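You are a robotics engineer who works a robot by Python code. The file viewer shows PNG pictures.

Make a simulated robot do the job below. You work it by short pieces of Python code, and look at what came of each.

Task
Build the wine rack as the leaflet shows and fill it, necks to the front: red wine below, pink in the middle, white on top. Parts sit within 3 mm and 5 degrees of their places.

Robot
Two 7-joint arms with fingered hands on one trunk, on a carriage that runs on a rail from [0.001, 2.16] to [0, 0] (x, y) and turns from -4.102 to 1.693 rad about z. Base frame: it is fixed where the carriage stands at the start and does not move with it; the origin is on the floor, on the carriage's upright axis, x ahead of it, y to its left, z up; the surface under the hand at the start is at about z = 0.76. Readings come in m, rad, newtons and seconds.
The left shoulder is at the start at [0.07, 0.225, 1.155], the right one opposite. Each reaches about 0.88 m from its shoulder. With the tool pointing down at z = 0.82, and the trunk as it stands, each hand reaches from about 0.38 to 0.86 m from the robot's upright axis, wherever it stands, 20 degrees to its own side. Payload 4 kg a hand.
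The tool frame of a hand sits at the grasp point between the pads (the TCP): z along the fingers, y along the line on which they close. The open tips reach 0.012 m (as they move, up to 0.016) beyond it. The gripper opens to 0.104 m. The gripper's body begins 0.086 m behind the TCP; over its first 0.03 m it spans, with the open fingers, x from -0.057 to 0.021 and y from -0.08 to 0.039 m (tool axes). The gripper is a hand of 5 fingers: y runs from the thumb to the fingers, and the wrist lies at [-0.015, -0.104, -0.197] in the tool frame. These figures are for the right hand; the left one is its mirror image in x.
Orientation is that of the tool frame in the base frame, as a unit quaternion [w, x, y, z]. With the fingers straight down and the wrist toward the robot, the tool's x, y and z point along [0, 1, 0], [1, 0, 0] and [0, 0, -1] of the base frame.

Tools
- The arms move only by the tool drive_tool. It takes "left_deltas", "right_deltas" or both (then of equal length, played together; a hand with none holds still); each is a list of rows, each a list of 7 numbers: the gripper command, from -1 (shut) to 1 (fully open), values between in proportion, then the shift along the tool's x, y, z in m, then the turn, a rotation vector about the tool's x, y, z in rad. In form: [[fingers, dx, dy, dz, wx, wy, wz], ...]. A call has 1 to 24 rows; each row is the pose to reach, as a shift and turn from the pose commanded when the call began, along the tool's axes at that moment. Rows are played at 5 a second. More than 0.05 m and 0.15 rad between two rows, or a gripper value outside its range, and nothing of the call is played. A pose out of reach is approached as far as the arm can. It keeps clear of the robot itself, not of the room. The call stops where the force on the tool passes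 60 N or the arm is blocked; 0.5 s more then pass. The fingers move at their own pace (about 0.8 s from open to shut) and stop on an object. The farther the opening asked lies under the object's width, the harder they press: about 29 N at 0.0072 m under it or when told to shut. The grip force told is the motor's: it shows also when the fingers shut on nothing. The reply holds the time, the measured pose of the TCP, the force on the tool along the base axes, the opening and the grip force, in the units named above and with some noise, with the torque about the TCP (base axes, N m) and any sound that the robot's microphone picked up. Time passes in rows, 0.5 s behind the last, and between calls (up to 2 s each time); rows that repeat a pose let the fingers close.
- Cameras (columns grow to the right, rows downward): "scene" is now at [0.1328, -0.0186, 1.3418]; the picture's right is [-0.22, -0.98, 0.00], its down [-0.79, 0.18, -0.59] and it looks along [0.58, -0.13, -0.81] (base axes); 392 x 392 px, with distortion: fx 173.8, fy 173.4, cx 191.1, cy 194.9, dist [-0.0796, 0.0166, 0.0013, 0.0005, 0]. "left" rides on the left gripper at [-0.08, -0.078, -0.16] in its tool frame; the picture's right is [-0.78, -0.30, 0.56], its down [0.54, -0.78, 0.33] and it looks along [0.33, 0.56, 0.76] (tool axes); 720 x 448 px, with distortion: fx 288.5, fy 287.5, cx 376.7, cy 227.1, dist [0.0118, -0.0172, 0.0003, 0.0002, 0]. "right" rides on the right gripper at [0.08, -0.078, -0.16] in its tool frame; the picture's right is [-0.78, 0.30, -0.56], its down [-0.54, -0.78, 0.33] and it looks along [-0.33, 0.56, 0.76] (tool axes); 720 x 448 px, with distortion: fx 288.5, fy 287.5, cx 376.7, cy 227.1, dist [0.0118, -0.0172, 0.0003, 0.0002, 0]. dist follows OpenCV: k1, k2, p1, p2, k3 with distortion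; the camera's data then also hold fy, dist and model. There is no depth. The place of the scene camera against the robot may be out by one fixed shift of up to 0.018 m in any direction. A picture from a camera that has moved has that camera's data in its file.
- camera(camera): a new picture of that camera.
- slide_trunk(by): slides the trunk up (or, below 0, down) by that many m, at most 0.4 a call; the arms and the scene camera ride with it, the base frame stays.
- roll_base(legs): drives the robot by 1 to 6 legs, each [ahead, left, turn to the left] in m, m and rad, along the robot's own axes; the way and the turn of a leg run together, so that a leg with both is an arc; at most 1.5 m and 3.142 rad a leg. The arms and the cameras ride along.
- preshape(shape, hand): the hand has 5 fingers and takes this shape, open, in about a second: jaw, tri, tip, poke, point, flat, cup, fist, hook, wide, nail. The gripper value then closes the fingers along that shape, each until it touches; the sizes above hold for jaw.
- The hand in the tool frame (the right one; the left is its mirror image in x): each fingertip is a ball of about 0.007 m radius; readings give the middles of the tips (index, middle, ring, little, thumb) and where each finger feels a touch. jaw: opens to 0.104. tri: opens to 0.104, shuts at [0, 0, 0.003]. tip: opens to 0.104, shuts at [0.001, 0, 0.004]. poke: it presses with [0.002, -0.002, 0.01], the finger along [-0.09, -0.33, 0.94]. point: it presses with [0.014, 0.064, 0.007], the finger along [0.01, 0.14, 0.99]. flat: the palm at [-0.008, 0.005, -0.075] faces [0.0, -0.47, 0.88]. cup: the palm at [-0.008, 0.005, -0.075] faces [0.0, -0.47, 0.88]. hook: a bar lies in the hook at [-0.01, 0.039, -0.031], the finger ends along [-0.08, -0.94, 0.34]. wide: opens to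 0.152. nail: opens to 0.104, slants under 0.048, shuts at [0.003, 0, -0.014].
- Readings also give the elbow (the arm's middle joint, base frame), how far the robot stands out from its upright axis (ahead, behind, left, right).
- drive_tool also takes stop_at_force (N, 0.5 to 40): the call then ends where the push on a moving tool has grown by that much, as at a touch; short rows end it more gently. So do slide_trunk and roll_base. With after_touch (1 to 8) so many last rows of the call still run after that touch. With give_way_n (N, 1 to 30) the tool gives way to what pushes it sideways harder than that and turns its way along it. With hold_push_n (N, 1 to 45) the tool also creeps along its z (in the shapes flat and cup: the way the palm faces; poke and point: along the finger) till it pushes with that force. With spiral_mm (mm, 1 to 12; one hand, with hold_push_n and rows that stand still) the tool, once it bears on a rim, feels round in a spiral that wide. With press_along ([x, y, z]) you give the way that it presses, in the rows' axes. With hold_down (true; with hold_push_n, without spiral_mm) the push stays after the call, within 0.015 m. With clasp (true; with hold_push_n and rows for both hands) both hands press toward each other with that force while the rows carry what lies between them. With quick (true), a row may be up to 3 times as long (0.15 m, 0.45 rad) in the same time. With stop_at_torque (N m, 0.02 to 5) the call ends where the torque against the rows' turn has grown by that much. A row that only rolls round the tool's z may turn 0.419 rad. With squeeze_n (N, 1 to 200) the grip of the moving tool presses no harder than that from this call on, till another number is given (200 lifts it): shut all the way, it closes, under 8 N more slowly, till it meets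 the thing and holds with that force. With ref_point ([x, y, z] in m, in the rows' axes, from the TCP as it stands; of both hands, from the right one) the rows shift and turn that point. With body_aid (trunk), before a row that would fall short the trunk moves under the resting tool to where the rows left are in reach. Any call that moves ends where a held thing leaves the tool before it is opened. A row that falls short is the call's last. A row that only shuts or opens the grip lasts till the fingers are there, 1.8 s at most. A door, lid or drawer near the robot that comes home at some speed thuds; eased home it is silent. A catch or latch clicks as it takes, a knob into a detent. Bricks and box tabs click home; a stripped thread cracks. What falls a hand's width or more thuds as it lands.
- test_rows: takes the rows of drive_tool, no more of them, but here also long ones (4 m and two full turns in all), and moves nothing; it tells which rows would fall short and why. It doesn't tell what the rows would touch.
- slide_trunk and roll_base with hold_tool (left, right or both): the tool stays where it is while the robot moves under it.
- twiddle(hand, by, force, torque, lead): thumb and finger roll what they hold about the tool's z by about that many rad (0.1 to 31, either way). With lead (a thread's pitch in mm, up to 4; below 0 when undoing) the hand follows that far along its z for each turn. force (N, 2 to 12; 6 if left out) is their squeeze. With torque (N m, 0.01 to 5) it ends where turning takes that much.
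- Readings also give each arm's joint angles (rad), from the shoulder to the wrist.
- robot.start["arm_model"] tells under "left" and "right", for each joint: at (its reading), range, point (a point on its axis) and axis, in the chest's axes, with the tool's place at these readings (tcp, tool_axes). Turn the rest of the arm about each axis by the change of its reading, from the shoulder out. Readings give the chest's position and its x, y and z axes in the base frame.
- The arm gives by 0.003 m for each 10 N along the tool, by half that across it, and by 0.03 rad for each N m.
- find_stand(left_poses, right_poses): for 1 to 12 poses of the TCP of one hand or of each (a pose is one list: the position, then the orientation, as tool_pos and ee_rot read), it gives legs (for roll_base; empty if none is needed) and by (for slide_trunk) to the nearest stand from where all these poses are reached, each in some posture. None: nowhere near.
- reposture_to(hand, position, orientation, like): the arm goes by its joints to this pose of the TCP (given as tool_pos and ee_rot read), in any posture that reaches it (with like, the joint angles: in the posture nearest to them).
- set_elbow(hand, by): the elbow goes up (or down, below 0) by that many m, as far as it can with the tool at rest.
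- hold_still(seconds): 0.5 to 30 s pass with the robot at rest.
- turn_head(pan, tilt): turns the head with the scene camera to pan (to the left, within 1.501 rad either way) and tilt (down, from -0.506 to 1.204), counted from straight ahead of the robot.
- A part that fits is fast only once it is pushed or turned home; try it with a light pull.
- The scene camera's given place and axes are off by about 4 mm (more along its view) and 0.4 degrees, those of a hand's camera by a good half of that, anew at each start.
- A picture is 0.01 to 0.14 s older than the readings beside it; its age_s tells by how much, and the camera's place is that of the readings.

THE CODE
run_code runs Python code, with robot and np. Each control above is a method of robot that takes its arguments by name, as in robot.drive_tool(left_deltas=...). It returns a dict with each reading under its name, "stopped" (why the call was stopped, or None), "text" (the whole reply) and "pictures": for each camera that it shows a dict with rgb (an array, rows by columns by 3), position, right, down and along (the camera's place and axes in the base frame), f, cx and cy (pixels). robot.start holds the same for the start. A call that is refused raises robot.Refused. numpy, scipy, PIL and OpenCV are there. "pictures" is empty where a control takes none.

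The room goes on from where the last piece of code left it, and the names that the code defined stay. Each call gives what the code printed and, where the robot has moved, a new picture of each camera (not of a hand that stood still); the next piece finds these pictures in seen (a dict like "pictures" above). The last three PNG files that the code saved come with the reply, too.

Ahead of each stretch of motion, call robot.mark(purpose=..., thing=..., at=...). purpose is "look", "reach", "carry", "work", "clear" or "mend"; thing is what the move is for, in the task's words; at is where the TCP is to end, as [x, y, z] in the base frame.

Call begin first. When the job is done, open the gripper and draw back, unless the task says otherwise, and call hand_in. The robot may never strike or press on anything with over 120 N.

Request:
begin()

```text
The code runs in /workdir/runs/start0.
t: 0.0
left_tool_pos: [0.6463, -0.0095, 1.0609]
left_ee_rot: [0.0, 0.707, 0.708, 0.0]
left_ft_force: [0.5, 0.7, 0.3]
left_wrist_torque: [-0.02, -0.04, 0.02]
left_opening: 0.1034
left_grip_force: 0.0
left_shape: jaw
left_fingertips: [[-0.0063, 0.0582, 0.003], [0.0112, 0.0595, 0.0037], [0.0283, 0.06, -0.0005], [0.0425, 0.0575, -0.0191], [-0.0003, -0.0588, 0.0024]]
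left_joint angles: [1.353, 0.103, -0.913, 1.403, 0.611, -1.777, 0.888]
left_elbow: [0.4041, 0.2433, 1.0928]
right_tool_pos: [0.4132, -0.4873, 1.0536]
right_ee_rot: [0.0, 0.708, 0.706, 0.0]
right_ft_force: [0.6, -0.1, 0.5]
right_wrist_torque: [-0.01, -0.02, 0.02]
right_opening: 0.1037
right_grip_force: 0.0
right_shape: jaw
right_fingertips: [[0.0052, 0.0578, 0.0029], [-0.0103, 0.0589, 0.004], [-0.0286, 0.059, 0.0003], [-0.043, 0.0571, -0.0191], [0.0007, -0.059, 0.0011]]
right_joint angles: [0.099, 2.56, -0.66, 2.044, -0.168, 0.326, 2.452]
right_elbow: [0.0585, -0.4224, 1.4331]
trunk travel left (down, up): [-0.65, 0.29]
robot x, y, heading: [0.0016, 0.0027, 0.003]
stands out: [0.722, 0.228, 2.38, 0.557]
chest position: [-0.0005, 0.0001, 1.1556]
chest axes: [[1.0, 0.0, 0.0], [0.0, 1.0, 0.0], [0.0, 0.0, 1.0]]
head pan, tilt: [-0.222, 0.937]
at 0 s; pictures: scene, right, left
```

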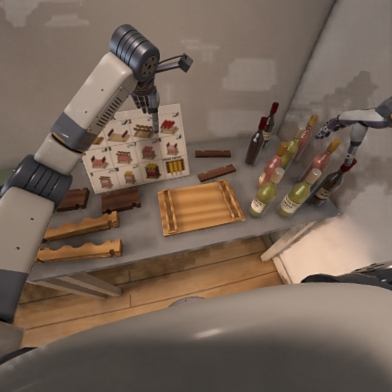

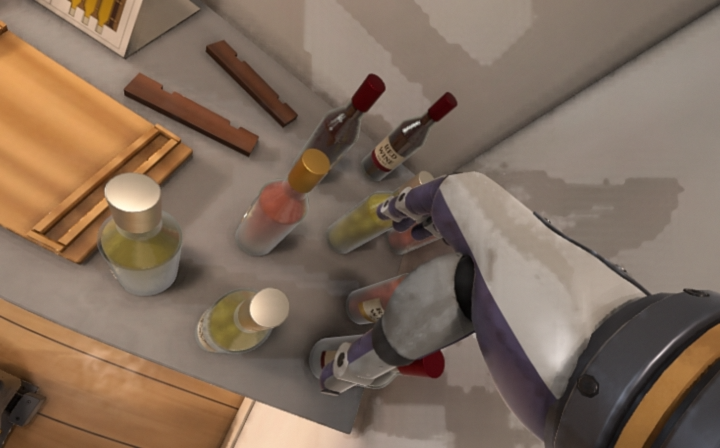

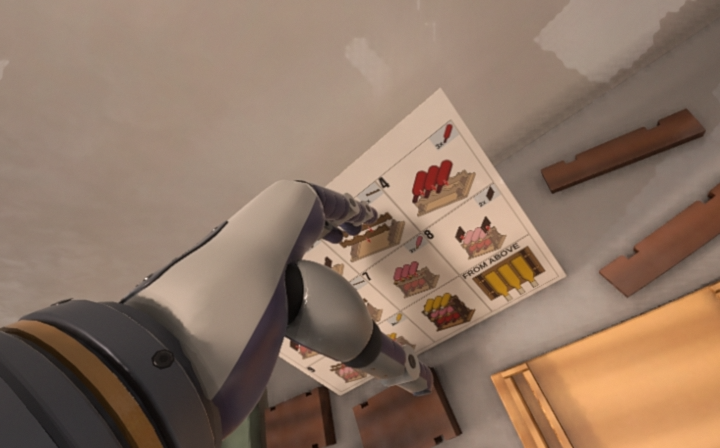

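```python
import numpy as np, cv2, json
from PIL import Image
s=robot.start
print(s.keys())
for k,v in s.items():
    if k not in('pictures','text'): print(k,v)
for k,p in s['pictures'].items():
    print(k,{a:b for a,b in p.items() if a!='rgb'})
def save(img,name,scale=1,crop=None):
    if crop: img=img[crop[1]:crop[3],crop[0]:crop[2]]
    if scale!=1: img=cv2.resize(img,None,fx=scale,fy=scale,interpolation=cv2.INTER_CUBIC)
    Image.fromarray(img).save(name)
save(s['pictures']['scene']['rgb'],'a.png',4,(0,60,392,320))
save(s['pictures']['left']['rgb'],'b.png',3.5,(250,70,600,420))
print(dir(robot))
```

```text
dict_keys(['stopped', 'text', 't', 'left_tool_pos', 'left_ee_rot', 'left_ft_force', 'left_wrist_torque', 'left_opening', 'left_grip_force', 'left_shape', 'left_fingertips', 'left_joint angles', 'left_elbow', 'right_tool_pos', 'right_ee_rot', 'right_ft_force', 'right_wrist_torque', 'right_opening', 'right_grip_force', 'right_shape', 'right_fingertips', 'right_joint angles', 'right_elbow', 'trunk travel left (down, up)', 'robot x, y, heading', 'stands out', 'chest position', 'chest axes', 'head pan, tilt', 'pictures', 'arm_model'])
stopped None
t 0.0
left_tool_pos [0.6463, -0.0095, 1.0609]
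left_ee_rot [0.0, 0.707, 0.708, 0.0]
left_ft_force [0.5, 0.7, 0.3]
left_wrist_torque [-0.02, -0.04, 0.02]
left_opening 0.1034
left_grip_force 0.0
left_shape jaw
left_fingertips [[-0.0063, 0.0582, 0.003], [0.0112, 0.0595, 0.0037], [0.0283, 0.06, -0.0005], [0.0425, 0.0575, -0.0191], [-0.0003, -0.0588, 0.0024]]
left_joint angles [1.353, 0.103, -0.913, 1.403, 0.611, -1.777, 0.888]
left_elbow [0.4041, 0.2433, 1.0928]
right_tool_pos [0.4132, -0.4873, 1.0536]
right_ee_rot [0.0, 0.708, 0.706, 0.0]
right_ft_force [0.6, -0.1, 0.5]
right_wrist_torque [-0.01, -0.02, 0.02]
right_opening 0.1037
right_grip_force 0.0
right_shape jaw
right_fingertips [[0.0052, 0.0578, 0.0029], [-0.0103, 0.0589, 0.004], [-0.0286, 0.059, 0.0003], [-0.043, 0.0571, -0.0191], [0.0007, -0.059, 0.0011]]
right_joint angles [0.099, 2.56, -0.66, 2.044, -0.168, 0.326, 2.452]
right_elbow [0.0585, -0.4224, 1.4331]
trunk travel left (down, up) [-0.65, 0.29]
robot x, y, heading [0.0016, 0.0027, 0.003]
stands out [0.722, 0.228, 2.38, 0.557]
chest position [-0.0005, 0.0001, 1.1556]
chest axes [[1.0, 0.0, 0.0], [0.0, 1.0, 0.0], [0.0, 0.0, 1.0]]
head pan, tilt [-0.222, 0.937]
arm_model {'left': {'at': [1.35176, 0.10315, -0.91281, 1.40412, 0.61052, -1.77727, 0.88802], 'range': [[-1.15192, 2.96706], [-0.40143, 2.56563], [-2.56563, 2.56563], [0.03491, 2.51327], [-2.86234, 2.86234], [-2.00713, 2.00713], [-3.00197, 3.00197]], 'point': [[0.07, 0.155, 0.0], [0.07, 0.225, 0.0], [0.169, 0.2355, -0.022], [0.4043, 0.2443, -0.0619], [0.4607, 0.1712, -0.0133], [0.5414, 0.006, 0.1032], [0.5745, 0.006, 0.0593]], 'axis': [[0.0, -1.0, 0.0], [0.2173, 0.0, 0.9761], [-0.9709, -0.103, 0.2161], [-0.1104, -0.6082, -0.786], [-0.3706, 0.759, -0.5353], [-0.6191, -0.6315, -0.4668], [-0.6017, -0.0006, 0.7988]], 'slides': [False, False, False, False,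 False, False, False], 'tcp': [0.6458, -0.0089, -0.0941], 'tool_axes': [[-0.0009, 1.0, 0.0001], [1.0, 0.0009, -0.0002], [-0.0002, 0.0001, -1.0]]}, 'right': {'at': [0.09948, 2.5597, -0.65921, 2.04378, -0.16738, 0.32725, 2.45289], 'range': [[-1.15192, 2.96706], [-0.40143, 2.56563], [-2.56563, 2.56563], [0.03491, 2.51327], [-2.86234, 2.86234], [-2.00713, 2.00713], [-3.00197, 3.00197]], 'point': [[0.07, -0.155, 0.0], [0.07, -0.225, 0.0], [0.0615, -0.2811, 0.0848], [0.0581, -0.4221, 0.2775], [0.1428, -0.4576, 0.2278], [0.3098, -0.5022, 0.0958], [0.343, -0.5023, 0.0519]], 'axis': [[0.0, -1.0, 0.0], [-0.995, 0.0, -0.0994], [-0.0831, -0.5496, 0.8313], [0.5662, 0.6604, 0.4932], [0.7679, -0.2052, -0.6068], [0.5084, 0.7715, 0.3825], [0.6019, -0.0007, -0.7986]], 'slides': [False, False, False, False, False, False, False], 'tcp': [0.4143, -0.4873, -0.1015], 'tool_axes': [[0.0011, 1.0, -0.0001], [1.0, -0.0011, 0.0001], [0.0001, -0.0001, -1.0]]}}
scene {'position': array([ 0.1328, -0.0186,  1.3418]), 'right': array([-0.2205, -0.9754,  0.    ]), 'down': array([-0.7856,  0.1776, -0.5927]), 'along': array([ 0.5781, -0.1307, -0.8055]), 'f': 173.8, 'cx': 191.1, 'cy': 194.9, 'fy': 173.4, 'dist': array([-0.0796,  0.0166,  0.0013,  0.0005,  0.    ]), 'model': 'radial', 'age_s': 0.109}
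right {'position': array([ 0.3365, -0.4064,  1.2128]), 'right': array([ 0.2953, -0.7762,  0.5571]), 'down': array([-0.7777, -0.5339, -0.3317]), 'along': array([ 0.555 , -0.3353, -0.7614]), 'f': 288.5, 'cx': 376.7, 'cy': 227.1, 'fy': 287.5, 'dist': array([ 0.0118, -0.0172,  0.0003,  0.0002,  0.    ]), 'model': 'radial', 'age_s': 0.1}
left {'position': array([ 0.5683, -0.0898,  1.2213]), 'right': array([-0.2959, -0.7755, -0.5578]), 'down': array([-0.7766,  0.5353, -0.3323]), 'along': array([ 0.5563,  0.3348, -0.7606]), 'f': 288.5, 'cx': 376.7, 'cy': 227.1, 'fy': 287.5, 'dist': array([ 0.0118, -0.0172,  0.0003,  0.0002,  0.    ]), 'model': 'radial', 'age_s': 0.127}
['Refused', '__class__', '__delattr__', '__dict__', '__dir__', '__doc__', '__eq__', '__firstlineno__', '__format__', '__ge__', '__getattr__', '__getattribute__', '__getstate__', '__gt__', '__hash__', '__init__', '__init_subclass__', '__le__', '__lt__', '__module__', '__ne__', '__new__', '__reduce__', '__reduce_ex__', '__repr__', '__setattr__', '__sizeof__', '__static_attributes__', '__str__', '__subclasshook__', '__weakref__', '_answer', '_n', 'start']
at 0 s; pictures: a.png, b.png
```

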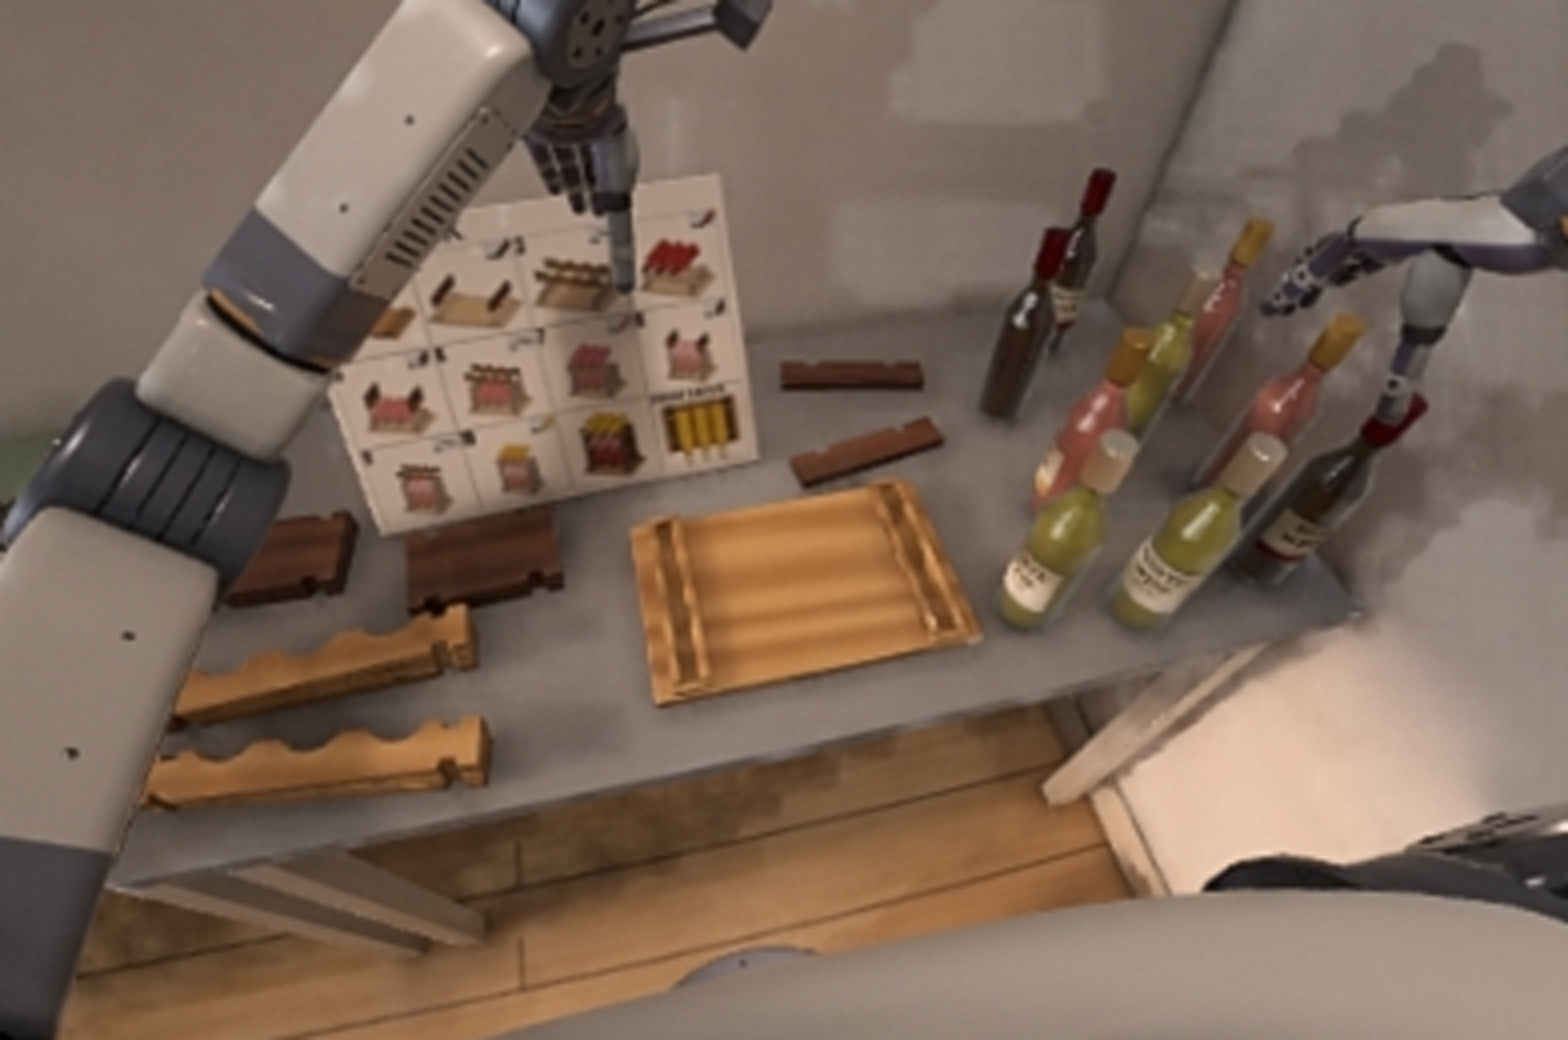

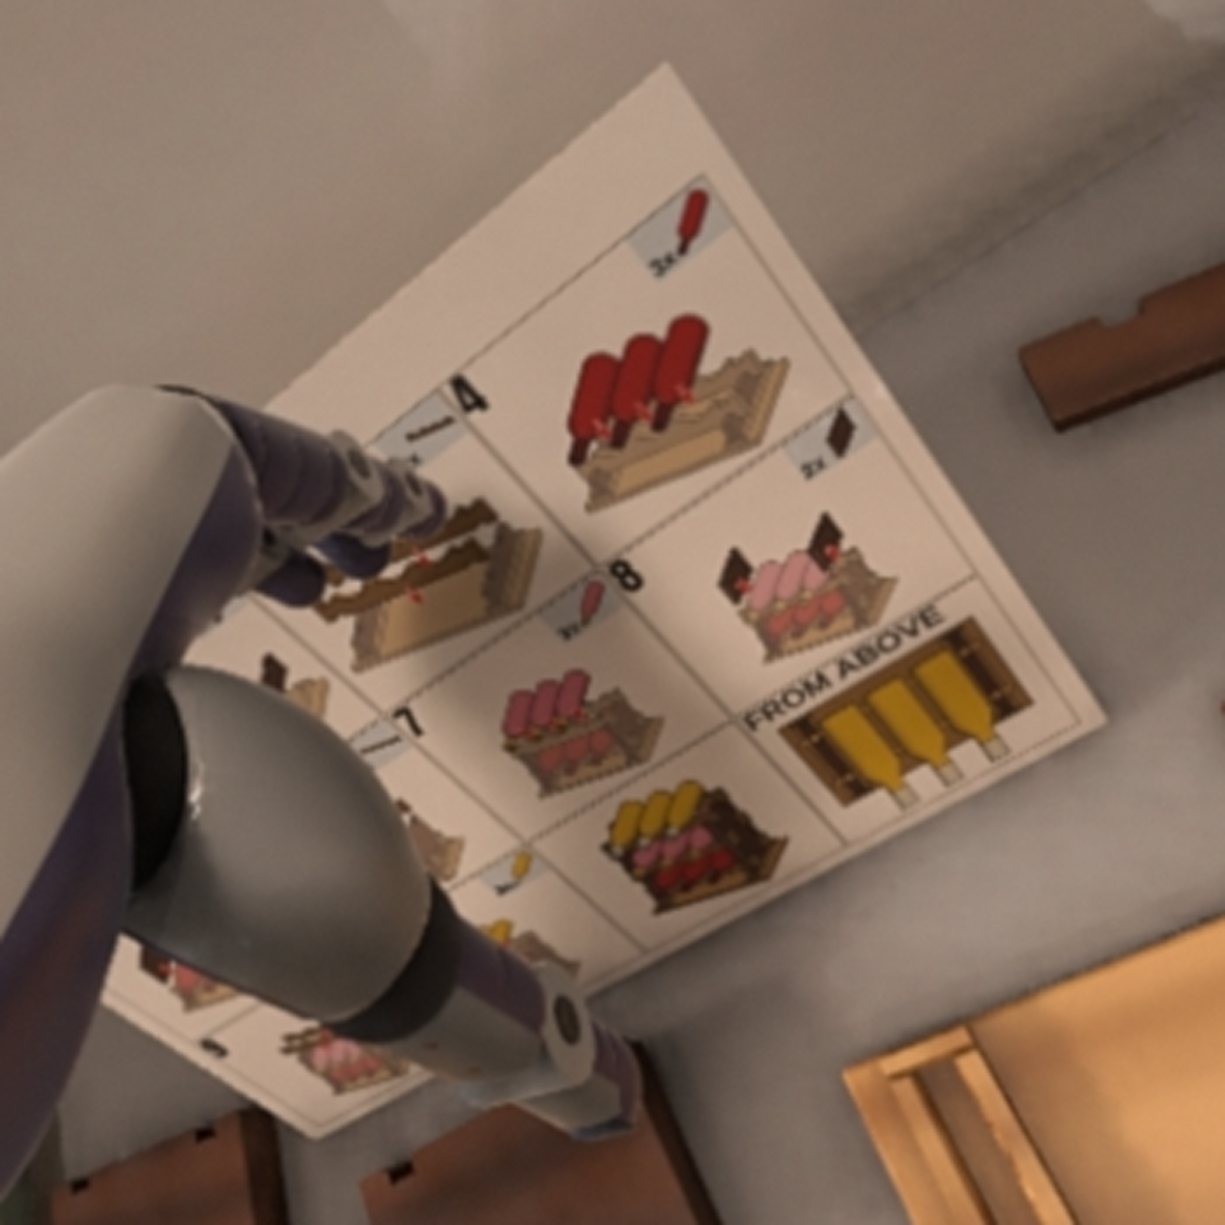

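```python
import time
from scipy.spatial.transform import Rotation as Rot
from scipy.optimize import least_squares
np.set_printoptions(precision=4,suppress=True,linewidth=150)
def camR(p):
    M=np.array([p['right'],p['down'],p['along']],float)
    U,_,Vt=np.linalg.svd(M); return U@Vt
def proj(p,X):
    X=np.asarray(X,float); sh=X.shape[:-1]
    Y=(X.reshape(-1,3)-p['position'])@camR(p).T
    z=np.where(Y[:,2]>1e-3,Y[:,2],np.nan)
    x=Y[:,0]/z;y=Y[:,1]/z
    k1,k2,p1,p2,k3=p['dist']; r2=x*x+y*y
    d=1+k1*r2+k2*r2**2+k3*r2**3
    xd=x*d+2*p1*x*y+p2*(r2+2*x*x); yd=y*d+p1*(r2+2*y*y)+2*p2*x*y
    bad=r2>(3.6 if p['f']<200 else 2.8)
    uv=np.stack([p['f']*xd+p['cx'],p['fy']*yd+p['cy']],-1); uv[bad]=np.nan
    return uv.reshape(*sh,2)
def ray(p,uv):
    K=np.array([[p['f'],0,p['cx']],[0,p['fy'],p['cy']],[0,0,1]])
    n=cv2.undistortPointsIter(np.array([[uv]],float),K,np.array(p['dist'],float),None,None,(3,50,1e-9))[0,0]
    d=camR(p).T@np.array([n[0],n[1],1]); return d/np.linalg.norm(d)
def hit(p,uv,z):
    d=ray(p,uv); return p['position']+d*(z-p['position'][2])/d[2]
def tri(obs):
    A=np.zeros((3,3));b=np.zeros(3)
    for p,uv in obs:
        d=ray(p,uv);M=np.eye(3)-np.outer(d,d);A+=M;b+=M@p['position']
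    X=np.linalg.solve(A,b)
    return X,[np.round(proj(p,X)-np.array(uv),1) for p,uv in obs]
def ortho(p,z,x0,x1,y0,y1,res=0.001,grid=0.05):
    xs=np.arange(x1,x0,-res); ys=np.arange(y1,y0,-res)
    X,Y=np.meshgrid(xs,ys,indexing='ij')
    uv=proj(p,np.stack([X,Y,np.full_like(X,z)],-1)); uv=np.nan_to_num(uv,nan=-10).astype(np.float32)
    im=cv2.remap(p['rgb'],uv[...,0],uv[...,1],cv2.INTER_CUBIC)
    if grid:
        for gx in np.arange(np.ceil(x0/grid)*grid,x1,grid):
            r=int(round((x1-gx)/res)); cv2.line(im,(0,r),(12,r),(0,255,255),1); cv2.putText(im,'%.2f'%gx,(14,r+4),0,0.4,(0,255,255),1)
            for gy in np.arange(np.ceil(y0/grid)*grid,y1,grid):
                c=int(round((y1-gy)/res)); cv2.circle(im,(c,r),1,(0,255,255),-1)
        for gy in np.arange(np.ceil(y0/grid)*grid,y1,grid):
            c=int(round((y1-gy)/res)); cv2.putText(im,'%.2f'%gy,(c-15,12),0,0.4,(0,255,255),1)
    return im
def grab(cam,n=4):
    ps=[robot.camera(camera=cam)['pictures'][cam] for i in range(n)]
    p=dict(ps[-1]); p['rgb']=np.mean([q['rgb'].astype(float) for q in ps],0).round().astype(np.uint8)
    for k in('position','right','down','along'): p[k]=np.mean([q[k] for q in ps],0)
    return p
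P={}
for c in('scene','left','right'): P[c+'0']=grab(c,6)
save(ortho(P['scene0'],0.76,0.2,0.95,-0.75,0.75,0.001),'a.png')
save(ortho(P['right0'],0.76,0.25,0.95,-0.75,0.1,0.0007),'b.png')
save(ortho(P['left0'],0.76,0.35,0.95,-0.45,0.45,0.0007),'c.png')
print(robot.camera(camera='scene')['text'])
```

```text
taken
at 0 s; pictures: a.png, b.png, c.png
```

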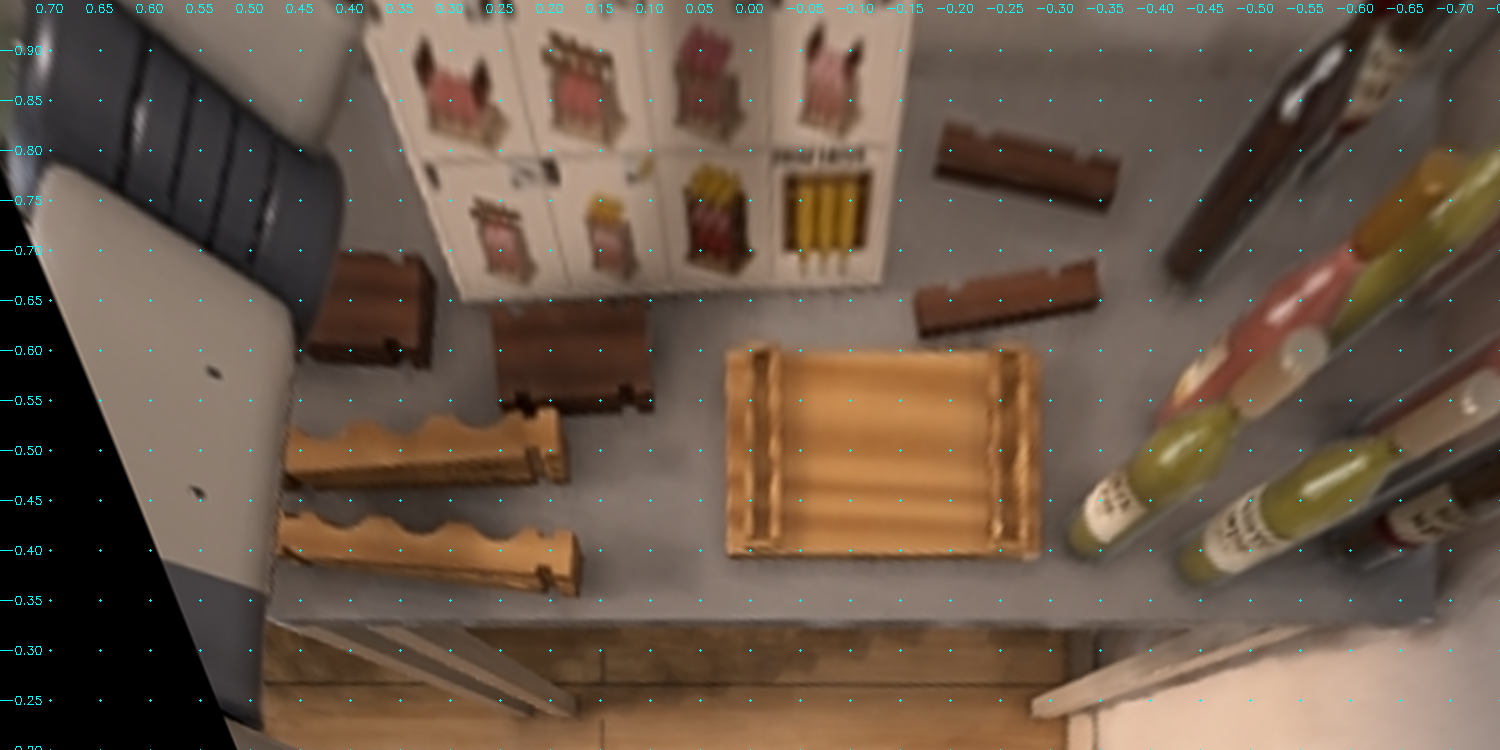

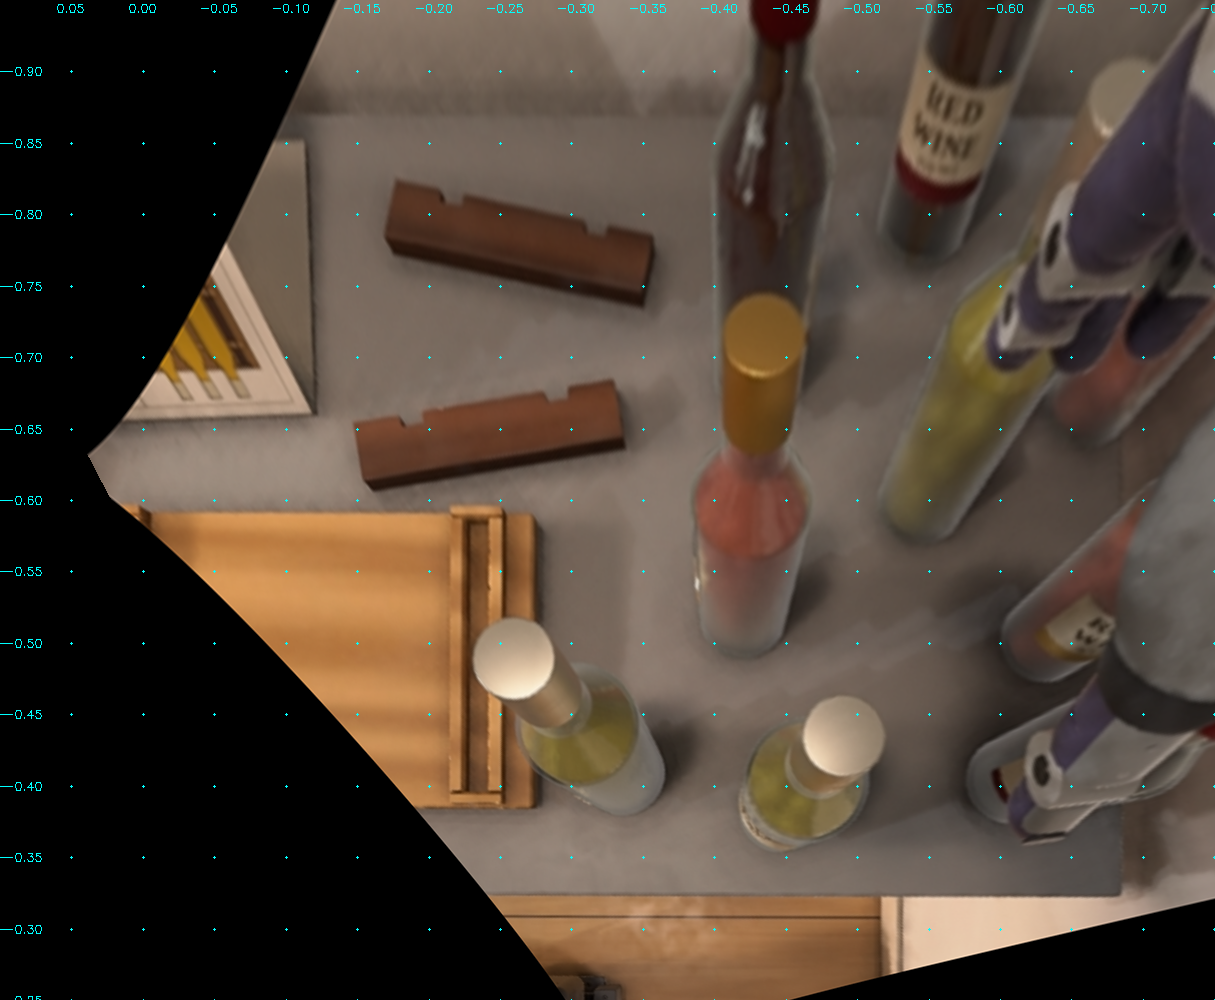

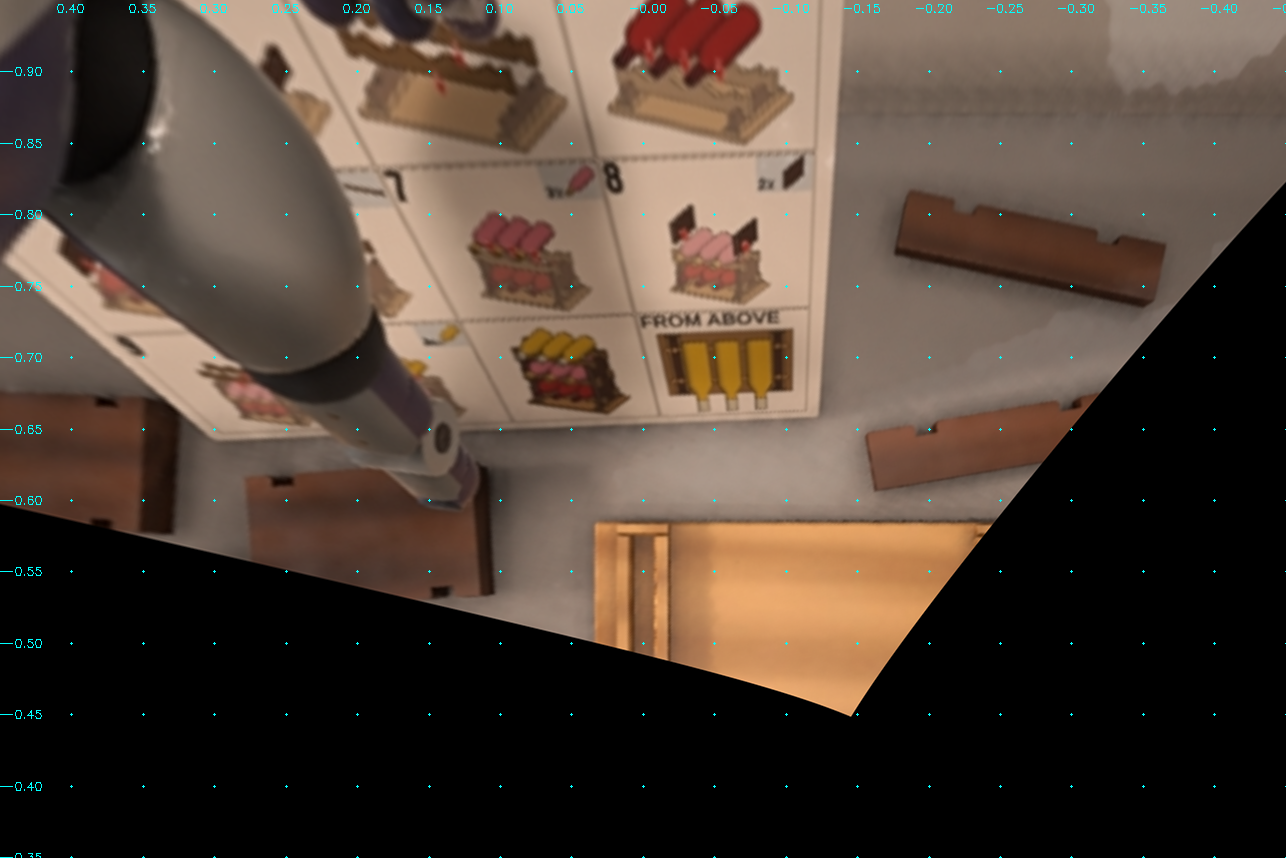

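```python
def zoom(p,crop,scale,name,gamma=1.0,marks=None,lines=None,step=10):
    img=p['rgb'][crop[1]:crop[3],crop[0]:crop[2]]
    if gamma!=1: img=(255*(img/255.)**gamma).astype(np.uint8)
    im=cv2.resize(img,None,fx=scale,fy=scale,interpolation=cv2.INTER_CUBIC)
    f=lambda uv:((uv[0]-crop[0]+0.5)*scale-0.5,(uv[1]-crop[1]+0.5)*scale-0.5)
    for u in range((crop[0]//step+1)*step,crop[2],step):
        x=int(round(f((u,0))[0])); cv2.line(im,(x,0),(x,8),(0,255,255),1)
        if u%(2*step)==0: cv2.putText(im,str(u),(x-12,20),0,0.42,(0,255,255),1)
    for v in range((crop[1]//step+1)*step,crop[3],step):
        y=int(round(f((0,v))[1])); cv2.line(im,(0,y),(8,y),(0,255,255),1)
        if v%(2*step)==0: cv2.putText(im,str(v),(10,y+4),0,0.42,(0,255,255),1)
    if lines is not None:
        for L in lines:
            a,b=np.array(L[0],float),np.array(L[1],float); col=L[2] if len(L)>2 else (0,255,0)
            uv=proj(p,np.linspace(a,b,8))
            if np.isnan(uv).any(): continue
            pts=np.array([f(q) for q in uv])
            cv2.polylines(im,[(pts*16).astype(np.int32)],False,col,1,cv2.LINE_AA,4)
    if marks is not None:
        for X in marks:
            uv=proj(p,X)
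            if not np.isnan(uv).any(): cv2.circle(im,tuple(int(round(c)) for c in f(uv)),3,(0,255,0),1)
    if name: Image.fromarray(im).save(name)
    return im
zoom(P['right0'],(0,20,320,280),4.5,'a.png',0.8)
zoom(P['left0'],(470,90,720,448),4,'b.png',0.8)
zoom(P['left0'],(240,340,580,448),4.5,'c.png',0.6)
```

```text
at 0 s; pictures: a.png, b.png, c.png
```

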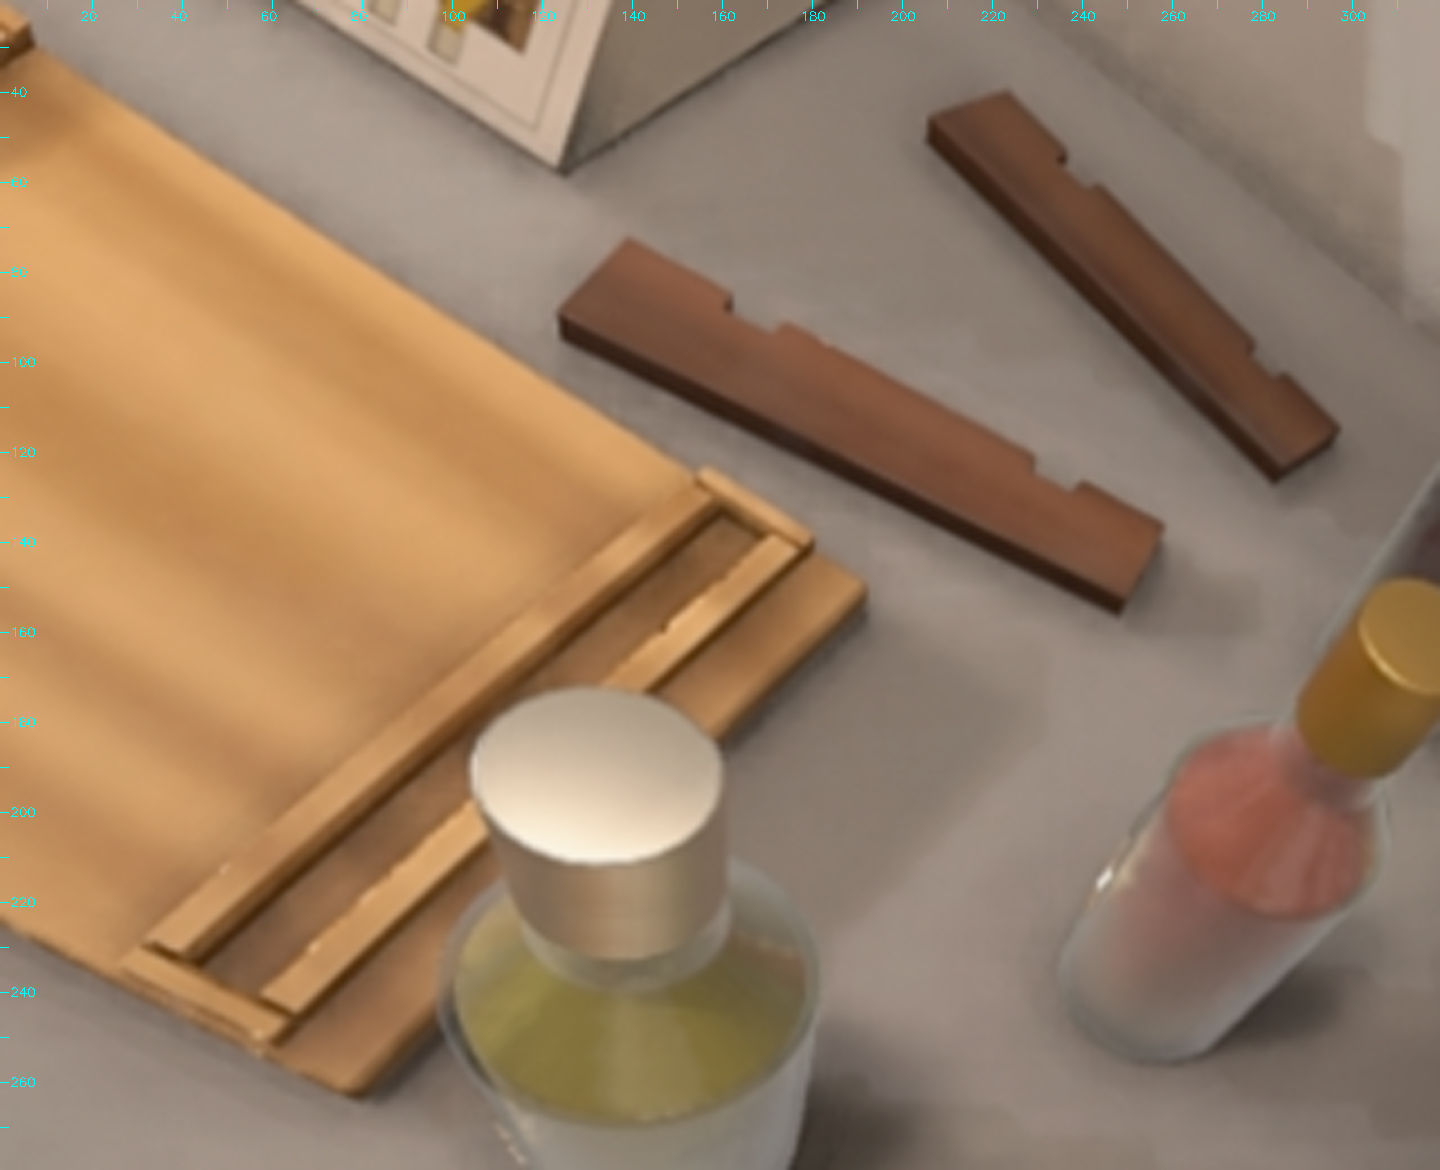

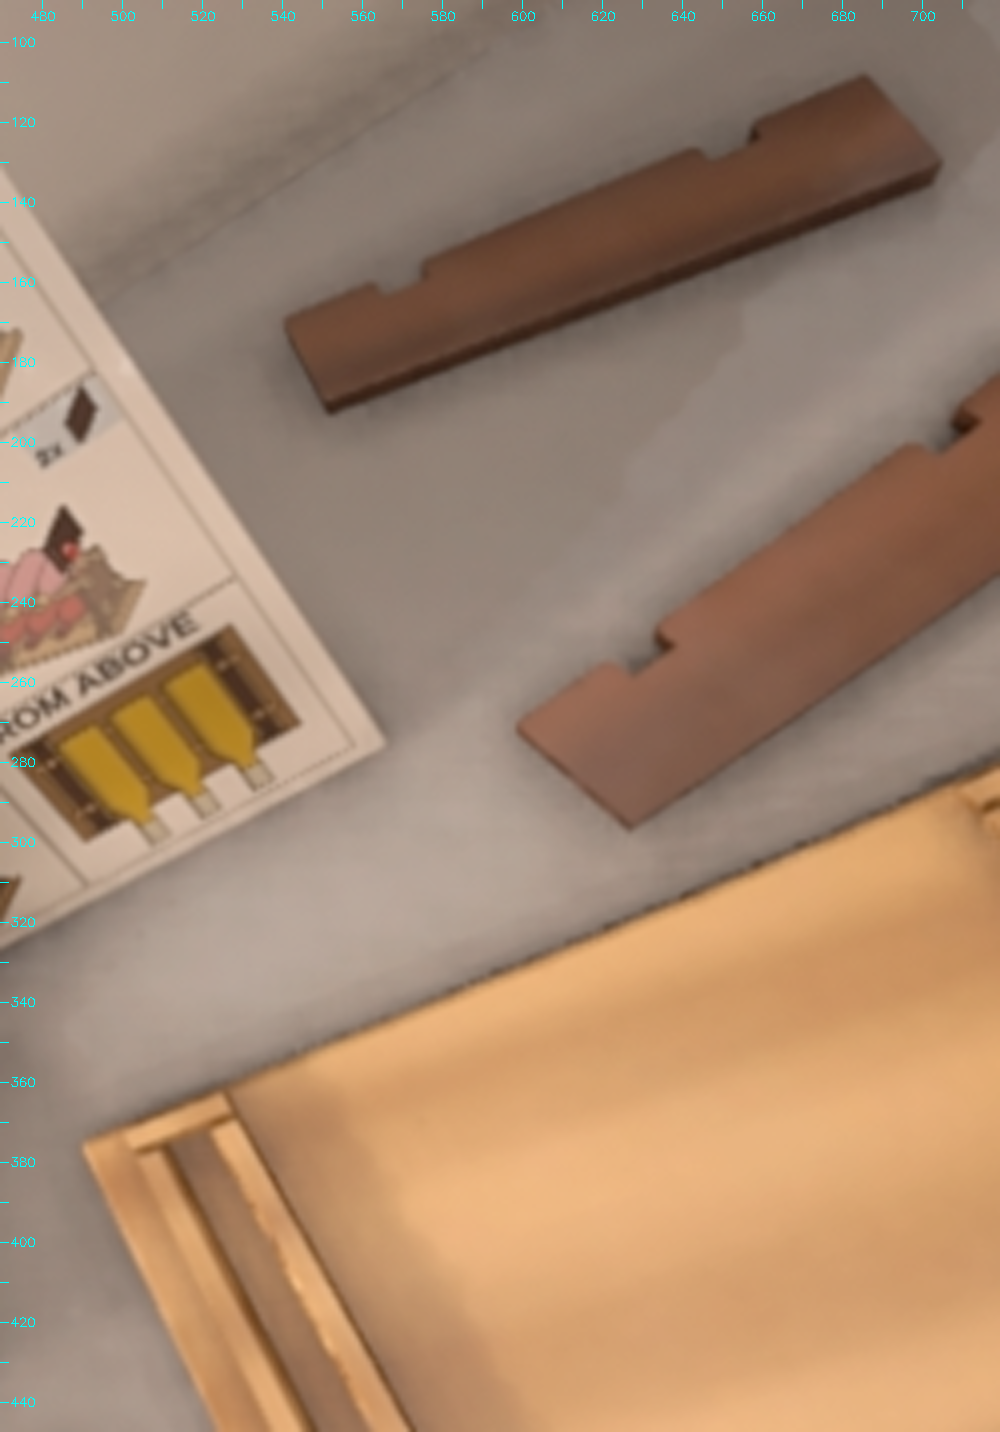

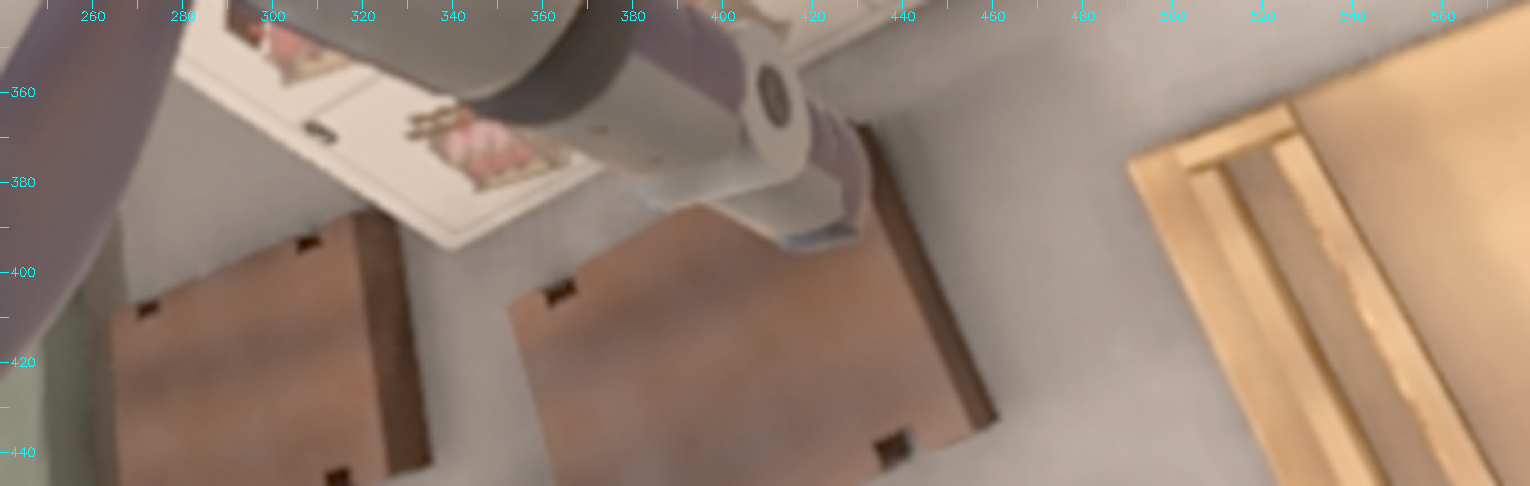

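```python
def px(crop,scale,x,y): return (crop[0]+(x+0.5)/scale-0.5, crop[1]+(y+0.5)/scale-0.5)
R0=lambda x,y:(P['right0'],px((0,20),4.5,x,y))
L0=lambda x,y:(P['left0'],px((470,90),4,x,y))
for name,o in dict(
 near_tl=[R0(628,237),L0(515,726)], near_bl=[R0(559,315),L0(631,830)],
 far_tl=[R0(1007,90),L0(284,320)], far_tr=[R0(1340,428),L0(866,72)], far_bl=[R0(928,118),L0(327,404)], far_br_low=[R0(1277,484),L0(932,184)],
 leaf=[R0(563,172),L0(388,745)], basecorner=[R0(16,5),L0(226,1092)]).items():
    print(name,*tri(o))
for z in (0.772,):
    for nm,xy in dict(tl=(628,237),bl=(559,315),tr=(1166,526),br=(1124,598),n1=(733,294),n2=(787,322),n3=(1035,455),n4=(1085,480)).items(): print(nm,hit(*R0(*xy),z))
for nm,xy in dict(a=(700,465),b=(815,540),c=(120,960),d=(268,1042),e=(722,505),f=(770,535),g=(190,950),h=(260,993)).items(): print(nm,hit(*R0(*xy),0.78))
for nm,xy in dict(a=(868,590),b=(355,1095)).items(): print(nm,hit(*R0(*xy),0.77))
```

```text
near_tl [ 0.6448 -0.1546  0.773 ] [array([-0.3,  0. ]), array([ 0. , -0.3])]
near_bl [ 0.606  -0.1612  0.7715] [array([-0.5,  0.1]), array([ 0. , -0.6])]
far_tl [ 0.8093 -0.1837  0.7735] [array([-0.1,  0. ]), array([ 0. , -0.1])]
far_tr [ 0.7731 -0.3583  0.7728] [array([ 0.3, -0.1]), array([-0. ,  0.5])]
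far_bl [ 0.7708 -0.1756  0.7726] [array([-0.1,  0. ]), array([ 0. , -0.1])]
far_br_low [ 0.7357 -0.3508  0.7599] [array([-0.3,  0.1]), array([ 0. , -0.5])]
leaf [ 0.6579 -0.1226  0.764 ] [array([-0.4,  0. ]), array([ 0. , -0.4])]
basecorner [ 0.58   -0.0228  0.7955] [array([ 1.8, -0.2]), array([-0.2,  1.9])]
tl [ 0.6458 -0.1541  0.772 ]
bl [ 0.6063 -0.1618  0.772 ]
tr [ 0.675  -0.3318  0.772 ]
br [ 0.6363 -0.3369  0.772 ]
n1 [ 0.6506 -0.1854  0.772 ]
n2 [ 0.6536 -0.2017  0.772 ]
n3 [ 0.6672 -0.2835  0.772 ]
n4 [ 0.6709 -0.301   0.772 ]
a [ 0.5835 -0.2222  0.78  ]
b [ 0.5828 -0.2588  0.78  ]
c [ 0.3874 -0.2229  0.78  ]
d [ 0.3856 -0.2576  0.78  ]
e [ 0.5756 -0.2345  0.78  ]
f [ 0.5756 -0.2494  0.78  ]
g [ 0.3962 -0.2315  0.78  ]
h [ 0.3946 -0.2487  0.78  ]
a [ 0.5832 -0.2766  0.77  ]
b [ 0.3844 -0.2762  0.77  ]
at 0 s; pictures: none, as the robot has not moved
```

```python
S0=lambda x,y:(P['scene0'],px((0,60),4,x,y))
print('leaf top right',tri([S0(718,174),(P['left0'],px((250,70),3.5,667,62))]))
print('leaf bot left',tri([S0(385,535),(P['left0'],px((250,70),3.5,317,1138))]))
print('leaf bot right',tri([S0(758,458),(P['left0'],px((250,70),3.5,1107,720)),R0(563,172)]))
print('wall floor',hit(*S0(1090,795),0.0),hit(*S0(1135,895),0.0))
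print('corner',hit(*S0(1110,300),0.76), 'table',hit(*S0(1360,615),0.76),hit(*S0(105,890),0.76))
zoom(P['right0'],(80,50,480,420),3.5,'a.png',0.8)
zoom(P['scene0'],(235,90,370,230),9,'b.png',0.8)
```

```text
leaf top right (array([ 0.8043, -0.1192,  1.024 ]), [array([-0.9, -0.1]), array([ 3.6, -1.8])])
leaf bot left (array([0.6379, 0.2794, 0.7765]), [array([-1. , -0.5]), array([2.5, 0.1])])
leaf bot right (array([ 0.6568, -0.1251,  0.7694]), [array([-0.6,  0.5]), array([ 2.9, -0.9]), array([ 0.4, -1.2])])
wall floor [ 0.365  -0.7113  0.    ] [ 0.1805 -0.7078  0.    ]
corner [ 0.866  -0.6968  0.76  ] table [ 0.3275 -0.6801  0.76  ] [0.3282 0.4826 0.76  ]
at 0 s; pictures: a.png, b.png
```

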